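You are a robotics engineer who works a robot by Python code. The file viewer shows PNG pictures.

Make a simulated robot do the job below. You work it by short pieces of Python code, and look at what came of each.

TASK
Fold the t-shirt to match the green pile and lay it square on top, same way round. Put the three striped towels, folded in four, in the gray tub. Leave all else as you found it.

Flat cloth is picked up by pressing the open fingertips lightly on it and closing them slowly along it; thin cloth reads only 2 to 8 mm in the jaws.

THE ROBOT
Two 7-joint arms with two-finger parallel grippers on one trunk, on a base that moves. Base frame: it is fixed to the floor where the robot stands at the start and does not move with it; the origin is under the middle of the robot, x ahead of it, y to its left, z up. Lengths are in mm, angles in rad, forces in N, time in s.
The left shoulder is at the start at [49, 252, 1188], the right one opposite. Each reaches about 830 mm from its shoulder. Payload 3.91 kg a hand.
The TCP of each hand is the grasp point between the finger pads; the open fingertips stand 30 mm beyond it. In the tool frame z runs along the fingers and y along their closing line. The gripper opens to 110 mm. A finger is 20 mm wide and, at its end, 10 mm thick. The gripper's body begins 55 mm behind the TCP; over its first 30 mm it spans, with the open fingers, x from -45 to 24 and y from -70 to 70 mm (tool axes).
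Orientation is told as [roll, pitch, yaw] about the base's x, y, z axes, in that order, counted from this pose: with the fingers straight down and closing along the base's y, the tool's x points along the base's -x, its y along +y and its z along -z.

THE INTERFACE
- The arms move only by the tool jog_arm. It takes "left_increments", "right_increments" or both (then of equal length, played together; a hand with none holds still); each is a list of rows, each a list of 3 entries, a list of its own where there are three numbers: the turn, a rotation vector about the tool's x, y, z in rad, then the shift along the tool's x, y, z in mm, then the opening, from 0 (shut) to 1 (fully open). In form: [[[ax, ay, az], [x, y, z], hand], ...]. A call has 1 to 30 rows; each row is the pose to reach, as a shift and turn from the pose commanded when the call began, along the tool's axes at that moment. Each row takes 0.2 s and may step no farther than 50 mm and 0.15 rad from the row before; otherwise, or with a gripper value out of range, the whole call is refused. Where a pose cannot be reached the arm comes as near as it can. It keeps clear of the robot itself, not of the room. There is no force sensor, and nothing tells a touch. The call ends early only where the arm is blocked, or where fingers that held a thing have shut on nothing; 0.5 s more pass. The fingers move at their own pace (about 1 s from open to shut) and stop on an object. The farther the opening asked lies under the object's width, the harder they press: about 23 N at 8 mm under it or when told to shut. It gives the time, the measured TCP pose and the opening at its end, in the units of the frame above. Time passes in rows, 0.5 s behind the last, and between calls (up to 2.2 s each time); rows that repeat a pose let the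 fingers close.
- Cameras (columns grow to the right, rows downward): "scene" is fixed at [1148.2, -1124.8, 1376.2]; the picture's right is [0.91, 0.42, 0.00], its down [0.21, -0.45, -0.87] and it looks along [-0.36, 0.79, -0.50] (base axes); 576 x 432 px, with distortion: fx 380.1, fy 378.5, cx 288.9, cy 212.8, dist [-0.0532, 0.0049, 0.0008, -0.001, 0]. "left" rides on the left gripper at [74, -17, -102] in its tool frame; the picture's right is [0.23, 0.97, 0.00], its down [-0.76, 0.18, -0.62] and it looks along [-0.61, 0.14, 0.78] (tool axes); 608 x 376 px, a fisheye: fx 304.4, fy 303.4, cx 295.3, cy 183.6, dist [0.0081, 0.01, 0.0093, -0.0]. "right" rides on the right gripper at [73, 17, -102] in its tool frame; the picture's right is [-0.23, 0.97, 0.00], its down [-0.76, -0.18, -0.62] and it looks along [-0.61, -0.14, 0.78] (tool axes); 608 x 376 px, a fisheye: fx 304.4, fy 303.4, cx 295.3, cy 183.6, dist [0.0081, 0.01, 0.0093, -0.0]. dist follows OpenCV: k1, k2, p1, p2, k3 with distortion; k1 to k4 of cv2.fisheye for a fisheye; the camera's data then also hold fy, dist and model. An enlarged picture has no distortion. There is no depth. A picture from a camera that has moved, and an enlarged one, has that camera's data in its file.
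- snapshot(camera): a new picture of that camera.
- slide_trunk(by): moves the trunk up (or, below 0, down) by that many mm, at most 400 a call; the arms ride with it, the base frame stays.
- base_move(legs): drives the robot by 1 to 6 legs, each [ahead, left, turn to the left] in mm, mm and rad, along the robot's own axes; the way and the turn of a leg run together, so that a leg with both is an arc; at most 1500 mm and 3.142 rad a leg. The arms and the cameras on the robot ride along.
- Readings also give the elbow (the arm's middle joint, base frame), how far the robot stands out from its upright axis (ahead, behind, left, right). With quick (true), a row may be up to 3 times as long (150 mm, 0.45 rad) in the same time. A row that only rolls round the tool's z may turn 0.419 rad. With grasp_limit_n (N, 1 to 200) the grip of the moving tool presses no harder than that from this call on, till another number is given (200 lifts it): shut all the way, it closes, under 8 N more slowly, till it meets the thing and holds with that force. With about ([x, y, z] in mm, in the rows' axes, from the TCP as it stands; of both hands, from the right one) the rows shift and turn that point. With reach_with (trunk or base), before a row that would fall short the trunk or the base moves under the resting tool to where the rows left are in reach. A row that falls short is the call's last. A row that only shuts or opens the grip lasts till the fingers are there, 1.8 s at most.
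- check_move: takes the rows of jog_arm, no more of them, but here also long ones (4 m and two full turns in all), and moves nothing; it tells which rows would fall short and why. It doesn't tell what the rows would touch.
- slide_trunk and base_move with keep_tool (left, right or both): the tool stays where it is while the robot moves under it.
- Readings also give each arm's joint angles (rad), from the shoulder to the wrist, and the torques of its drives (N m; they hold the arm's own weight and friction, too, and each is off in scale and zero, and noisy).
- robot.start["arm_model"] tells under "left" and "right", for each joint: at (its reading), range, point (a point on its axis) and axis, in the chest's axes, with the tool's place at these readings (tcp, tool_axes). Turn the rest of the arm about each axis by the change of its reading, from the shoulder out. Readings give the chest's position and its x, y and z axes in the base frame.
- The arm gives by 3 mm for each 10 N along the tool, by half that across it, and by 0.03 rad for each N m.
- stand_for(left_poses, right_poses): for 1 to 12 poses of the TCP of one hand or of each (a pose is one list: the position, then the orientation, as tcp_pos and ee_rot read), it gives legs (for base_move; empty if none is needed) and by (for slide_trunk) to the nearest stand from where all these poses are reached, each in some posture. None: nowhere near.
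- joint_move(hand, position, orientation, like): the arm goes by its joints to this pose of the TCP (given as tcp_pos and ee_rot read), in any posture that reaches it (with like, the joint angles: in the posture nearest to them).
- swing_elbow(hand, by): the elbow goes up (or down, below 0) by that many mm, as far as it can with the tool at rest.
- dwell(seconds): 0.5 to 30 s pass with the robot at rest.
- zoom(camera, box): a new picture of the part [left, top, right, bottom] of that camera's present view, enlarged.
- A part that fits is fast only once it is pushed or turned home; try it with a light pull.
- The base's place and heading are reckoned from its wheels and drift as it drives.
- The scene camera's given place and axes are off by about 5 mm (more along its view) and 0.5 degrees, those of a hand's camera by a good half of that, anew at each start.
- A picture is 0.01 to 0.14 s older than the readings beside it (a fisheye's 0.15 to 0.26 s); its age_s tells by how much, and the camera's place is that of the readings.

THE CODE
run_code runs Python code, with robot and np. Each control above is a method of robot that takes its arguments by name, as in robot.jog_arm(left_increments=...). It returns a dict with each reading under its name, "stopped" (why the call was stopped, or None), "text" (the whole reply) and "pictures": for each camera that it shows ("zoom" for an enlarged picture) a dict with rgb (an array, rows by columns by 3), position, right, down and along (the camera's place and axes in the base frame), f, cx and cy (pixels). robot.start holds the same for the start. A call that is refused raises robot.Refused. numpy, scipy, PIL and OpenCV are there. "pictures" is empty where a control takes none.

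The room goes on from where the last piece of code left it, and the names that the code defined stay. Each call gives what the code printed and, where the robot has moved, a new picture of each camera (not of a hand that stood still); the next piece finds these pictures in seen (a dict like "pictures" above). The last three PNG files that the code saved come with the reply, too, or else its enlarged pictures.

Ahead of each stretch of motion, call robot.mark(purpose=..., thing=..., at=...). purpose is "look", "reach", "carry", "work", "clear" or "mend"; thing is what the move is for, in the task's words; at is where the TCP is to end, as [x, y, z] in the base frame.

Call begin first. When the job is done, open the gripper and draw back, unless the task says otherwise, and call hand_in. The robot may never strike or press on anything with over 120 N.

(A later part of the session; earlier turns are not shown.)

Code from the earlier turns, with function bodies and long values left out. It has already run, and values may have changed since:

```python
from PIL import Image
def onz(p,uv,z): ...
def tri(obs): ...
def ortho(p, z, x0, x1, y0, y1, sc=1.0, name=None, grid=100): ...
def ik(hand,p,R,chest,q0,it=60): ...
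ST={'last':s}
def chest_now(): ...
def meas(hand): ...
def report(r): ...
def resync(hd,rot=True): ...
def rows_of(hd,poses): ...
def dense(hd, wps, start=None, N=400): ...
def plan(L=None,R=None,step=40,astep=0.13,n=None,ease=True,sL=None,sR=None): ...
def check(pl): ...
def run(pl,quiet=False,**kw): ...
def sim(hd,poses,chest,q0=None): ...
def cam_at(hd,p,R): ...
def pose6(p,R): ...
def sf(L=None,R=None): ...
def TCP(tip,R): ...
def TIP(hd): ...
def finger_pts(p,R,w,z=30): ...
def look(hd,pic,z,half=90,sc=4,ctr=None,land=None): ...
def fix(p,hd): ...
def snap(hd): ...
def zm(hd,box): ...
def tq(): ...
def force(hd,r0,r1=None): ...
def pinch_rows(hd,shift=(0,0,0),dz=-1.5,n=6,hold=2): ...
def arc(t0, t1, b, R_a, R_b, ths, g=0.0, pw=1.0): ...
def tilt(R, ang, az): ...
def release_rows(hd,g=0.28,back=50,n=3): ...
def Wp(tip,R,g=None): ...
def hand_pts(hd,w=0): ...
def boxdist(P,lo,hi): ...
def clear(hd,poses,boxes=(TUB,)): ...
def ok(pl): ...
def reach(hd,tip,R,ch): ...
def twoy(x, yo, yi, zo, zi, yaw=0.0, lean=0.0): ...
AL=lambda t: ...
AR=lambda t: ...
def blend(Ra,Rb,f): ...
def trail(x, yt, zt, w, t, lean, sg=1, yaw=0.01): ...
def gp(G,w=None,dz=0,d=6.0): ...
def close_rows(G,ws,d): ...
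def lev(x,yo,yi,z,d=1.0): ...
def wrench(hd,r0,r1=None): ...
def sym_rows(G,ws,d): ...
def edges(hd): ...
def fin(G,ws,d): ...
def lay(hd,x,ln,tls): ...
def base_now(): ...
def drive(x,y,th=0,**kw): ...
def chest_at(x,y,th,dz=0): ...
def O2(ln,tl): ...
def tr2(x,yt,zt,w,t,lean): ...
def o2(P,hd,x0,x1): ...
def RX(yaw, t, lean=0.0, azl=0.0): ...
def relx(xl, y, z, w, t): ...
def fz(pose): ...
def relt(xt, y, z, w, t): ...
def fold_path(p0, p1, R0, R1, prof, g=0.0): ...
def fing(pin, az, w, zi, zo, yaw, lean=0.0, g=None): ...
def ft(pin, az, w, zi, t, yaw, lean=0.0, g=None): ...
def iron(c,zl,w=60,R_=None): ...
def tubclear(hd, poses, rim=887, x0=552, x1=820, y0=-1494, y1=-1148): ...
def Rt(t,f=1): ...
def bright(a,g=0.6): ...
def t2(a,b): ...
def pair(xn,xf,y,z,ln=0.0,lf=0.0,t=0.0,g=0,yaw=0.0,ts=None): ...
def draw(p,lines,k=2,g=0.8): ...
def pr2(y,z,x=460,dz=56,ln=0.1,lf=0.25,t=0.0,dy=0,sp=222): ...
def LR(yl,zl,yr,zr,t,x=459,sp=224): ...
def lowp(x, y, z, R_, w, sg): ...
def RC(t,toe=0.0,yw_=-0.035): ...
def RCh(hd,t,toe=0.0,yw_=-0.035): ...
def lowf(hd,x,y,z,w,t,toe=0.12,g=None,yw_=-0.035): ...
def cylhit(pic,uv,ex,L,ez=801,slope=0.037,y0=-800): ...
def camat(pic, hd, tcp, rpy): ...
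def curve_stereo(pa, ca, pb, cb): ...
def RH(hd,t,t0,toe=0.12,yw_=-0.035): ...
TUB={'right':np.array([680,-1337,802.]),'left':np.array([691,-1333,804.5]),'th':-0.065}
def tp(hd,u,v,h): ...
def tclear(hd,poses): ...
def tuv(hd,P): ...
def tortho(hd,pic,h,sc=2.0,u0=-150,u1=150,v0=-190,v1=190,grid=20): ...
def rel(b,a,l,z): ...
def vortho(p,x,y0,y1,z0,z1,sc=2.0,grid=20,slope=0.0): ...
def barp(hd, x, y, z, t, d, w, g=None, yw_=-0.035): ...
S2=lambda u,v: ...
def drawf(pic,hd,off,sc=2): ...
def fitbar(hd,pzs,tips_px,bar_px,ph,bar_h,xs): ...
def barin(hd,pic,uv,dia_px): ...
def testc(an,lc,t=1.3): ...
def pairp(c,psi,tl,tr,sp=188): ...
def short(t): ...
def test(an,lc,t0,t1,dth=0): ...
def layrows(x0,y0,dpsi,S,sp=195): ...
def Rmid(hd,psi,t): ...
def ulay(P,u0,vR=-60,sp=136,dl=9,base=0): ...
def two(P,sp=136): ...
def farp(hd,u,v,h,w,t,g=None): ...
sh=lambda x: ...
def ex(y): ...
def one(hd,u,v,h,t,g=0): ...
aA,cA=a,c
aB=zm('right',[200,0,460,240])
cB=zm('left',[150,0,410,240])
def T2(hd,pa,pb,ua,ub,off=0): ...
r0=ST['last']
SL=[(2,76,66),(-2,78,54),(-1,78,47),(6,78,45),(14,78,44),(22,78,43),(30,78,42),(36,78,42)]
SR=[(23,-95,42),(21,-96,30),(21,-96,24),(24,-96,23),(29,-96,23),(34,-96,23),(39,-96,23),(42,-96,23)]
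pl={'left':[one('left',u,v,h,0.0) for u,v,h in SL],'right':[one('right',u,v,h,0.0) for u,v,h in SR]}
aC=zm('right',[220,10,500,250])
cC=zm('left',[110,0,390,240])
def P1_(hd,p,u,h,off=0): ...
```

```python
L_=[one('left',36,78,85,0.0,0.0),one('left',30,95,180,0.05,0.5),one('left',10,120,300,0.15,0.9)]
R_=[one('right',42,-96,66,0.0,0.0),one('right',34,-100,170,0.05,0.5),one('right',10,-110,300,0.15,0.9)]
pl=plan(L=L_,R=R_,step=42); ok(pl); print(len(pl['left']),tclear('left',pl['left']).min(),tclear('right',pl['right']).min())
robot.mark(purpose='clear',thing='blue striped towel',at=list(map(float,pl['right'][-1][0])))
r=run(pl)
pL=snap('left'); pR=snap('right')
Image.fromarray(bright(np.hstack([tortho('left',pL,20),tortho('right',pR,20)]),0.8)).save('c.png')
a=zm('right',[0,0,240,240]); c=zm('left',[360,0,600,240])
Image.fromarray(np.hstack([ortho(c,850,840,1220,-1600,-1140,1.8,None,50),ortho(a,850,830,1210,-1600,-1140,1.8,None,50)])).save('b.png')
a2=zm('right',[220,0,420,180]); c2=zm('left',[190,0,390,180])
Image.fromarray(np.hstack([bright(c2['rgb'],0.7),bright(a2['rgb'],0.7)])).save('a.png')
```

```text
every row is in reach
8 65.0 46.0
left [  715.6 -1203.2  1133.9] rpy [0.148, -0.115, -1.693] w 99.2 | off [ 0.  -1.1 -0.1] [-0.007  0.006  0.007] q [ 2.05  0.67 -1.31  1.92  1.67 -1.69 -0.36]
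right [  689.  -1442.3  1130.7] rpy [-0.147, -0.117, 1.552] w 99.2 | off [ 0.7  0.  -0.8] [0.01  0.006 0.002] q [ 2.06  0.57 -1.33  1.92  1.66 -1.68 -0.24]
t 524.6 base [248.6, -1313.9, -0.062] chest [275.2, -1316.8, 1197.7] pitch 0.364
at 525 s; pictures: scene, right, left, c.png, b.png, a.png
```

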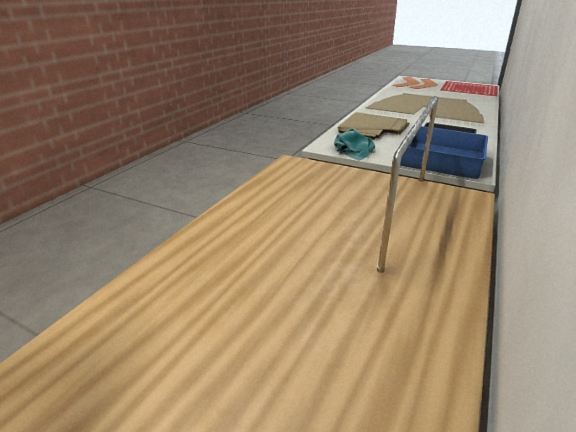

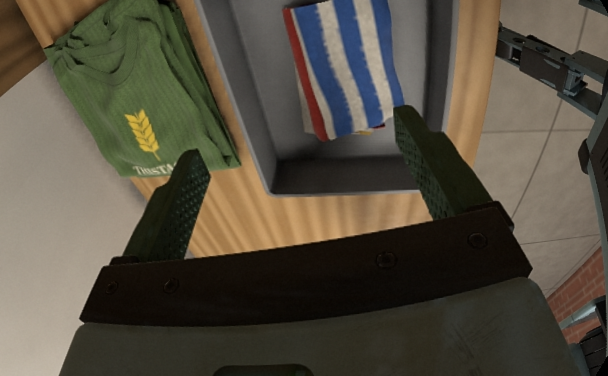

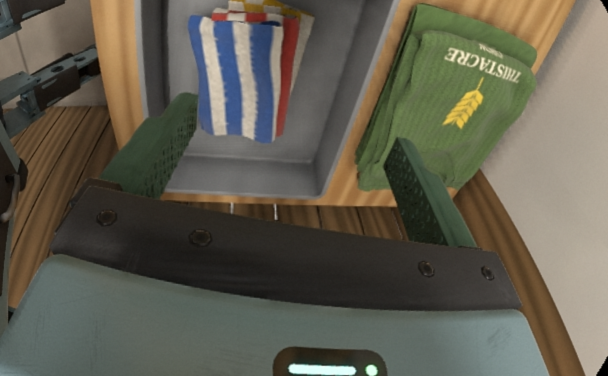

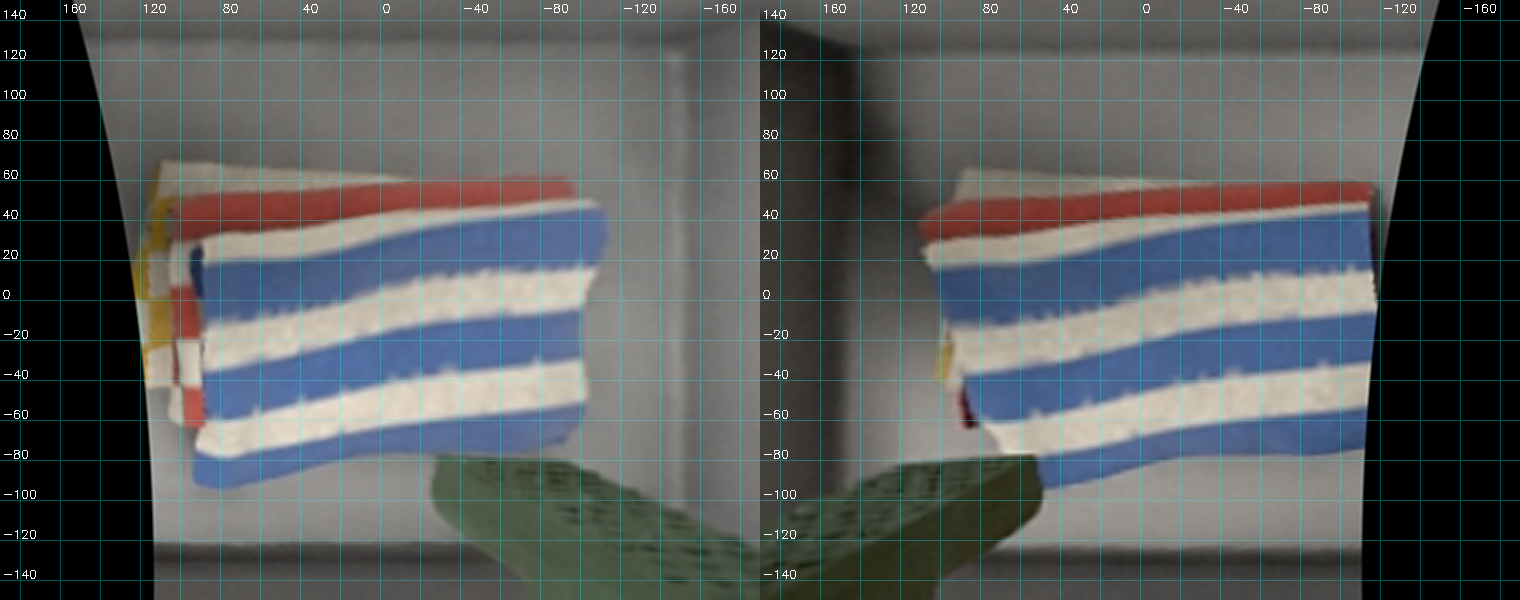

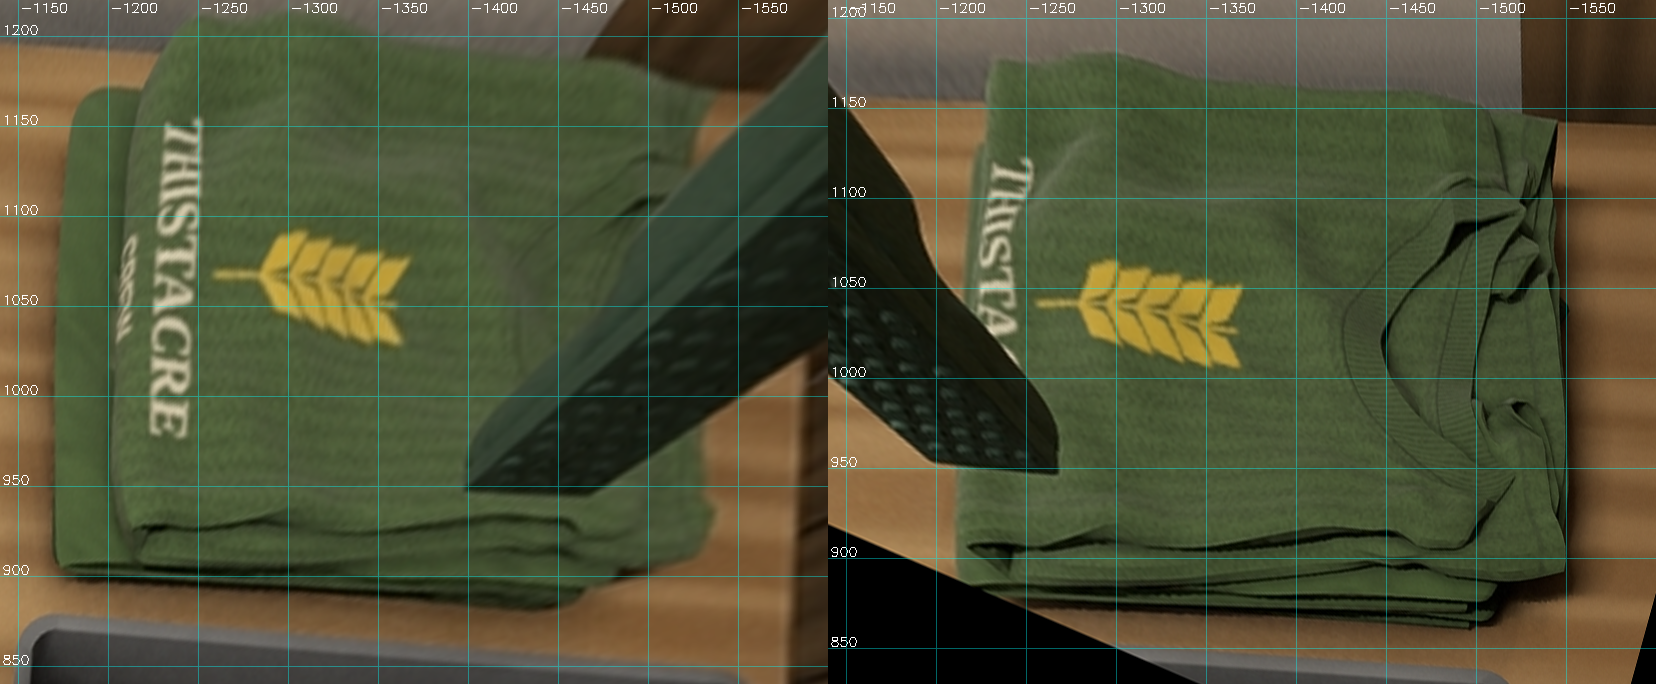

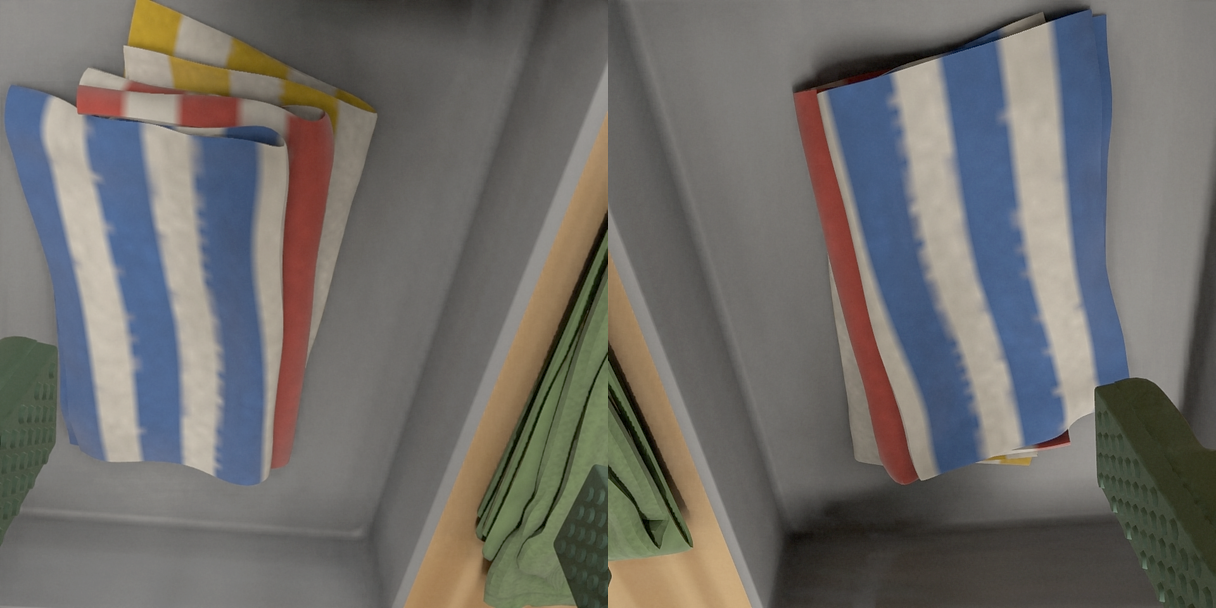

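```python
a=zm('right',[20,0,260,200]); c=zm('left',[340,0,560,210])
Image.fromarray(np.hstack([bright(c['rgb'],0.75),bright(a['rgb'],0.75)])).resize((1824,912),Image.BICUBIC).save('a.png')
print(c['position'],a['position'])
```

```text
[  693.3988 -1117.1625  1225.6786] [  654.05941 -1529.34434  1218.01866]
at 525 s; pictures: a.png
```

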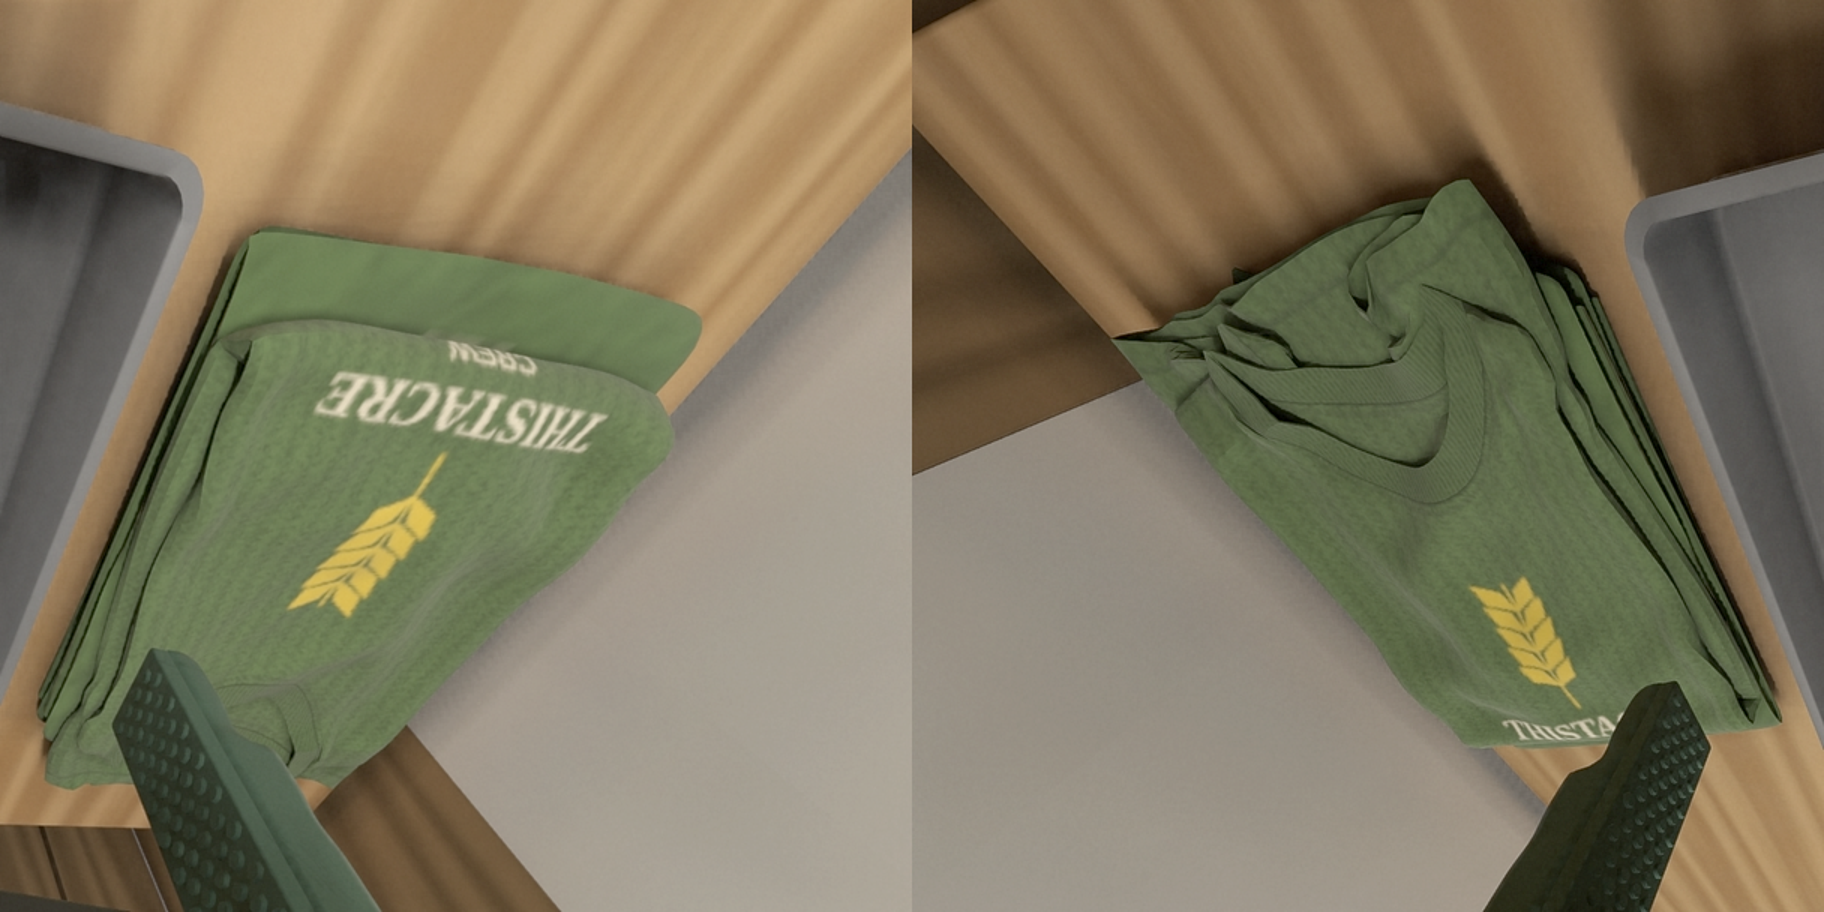

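```python
c2=dict(c); c2['position']=np.array(c['position'])-(TUB['left']-TUB['right'])
for n,ul,ur in[('stem',(446,452),(1577,708)),('pile +y near',(255,234),(1780,720)),('shirt +y near',(222,340),(1756,722)),('shirt -y near',(48,778),(1467,182)),('pile -y near',(42,703),(1565,268))]:
    X,e=tri([(c2,np.array(ul,float)/1.5),(a,(np.array(ur,float)-[912,0])/1.5)]); print(n,tuv('right',X),np.abs(e).max())
for h in(30,45):
    print(h,'pile +y edge',[tuv('left',onz(c,np.array(u,float)/1.5,TUB['left'][2]+h)[0])[:2] for u in[(260,232),(480,258),(700,318)]],'shirt +y edge',[tuv('left',onz(c,np.array(u,float)/1.5,TUB['left'][2]+h+12)[0])[:2] for u in[(280,321),(480,340),(660,398)]])
    print(h,'shirt -y edge',[tuv('right',onz(a,(np.array(u,float)-[912,0])/1.5,TUB['right'][2]+h)[0])[:2] for u in[(1465,180),(1350,225),(1230,288),(1115,339)]])
```

```text
stem [346.7  97.7  54.4] 6.1
pile +y near [209.7 163.4   9.8] 7.0
shirt +y near [201.3 125.9  49.1] 1.0
shirt -y near [ 237.1 -203.1   25.3] 4.1
pile -y near [ 229.7 -160.2  -16.2] 1.0
30 pile +y edge [array([205.9, 166.4]), array([322.2, 176.3]), array([468.6, 174.5])] shirt +y edge [array([229.3, 137. ]), array([340.2, 146.6]), array([471.3, 138.6])]
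30 shirt -y edge [array([ 231.2, -203.9]), array([ 302. , -199.5]), array([ 392.1, -188.5]), array([ 488.1, -179.9])]
45 pile +y edge [array([197.2, 168. ]), array([309. , 177.5]), array([449.8, 175.7])] shirt +y edge [array([219.3, 139.7]), array([325.9, 149. ]), array([451.8, 141.3])]
45 shirt -y edge [array([ 221.3, -203.8]), array([ 289.4, -199.7]), array([ 376., -189.]), array([ 468.3, -180.8])]
at 525 s; pictures: none, as the robot has not moved
```

Request:
hand_in()

```text
Handed in.
```

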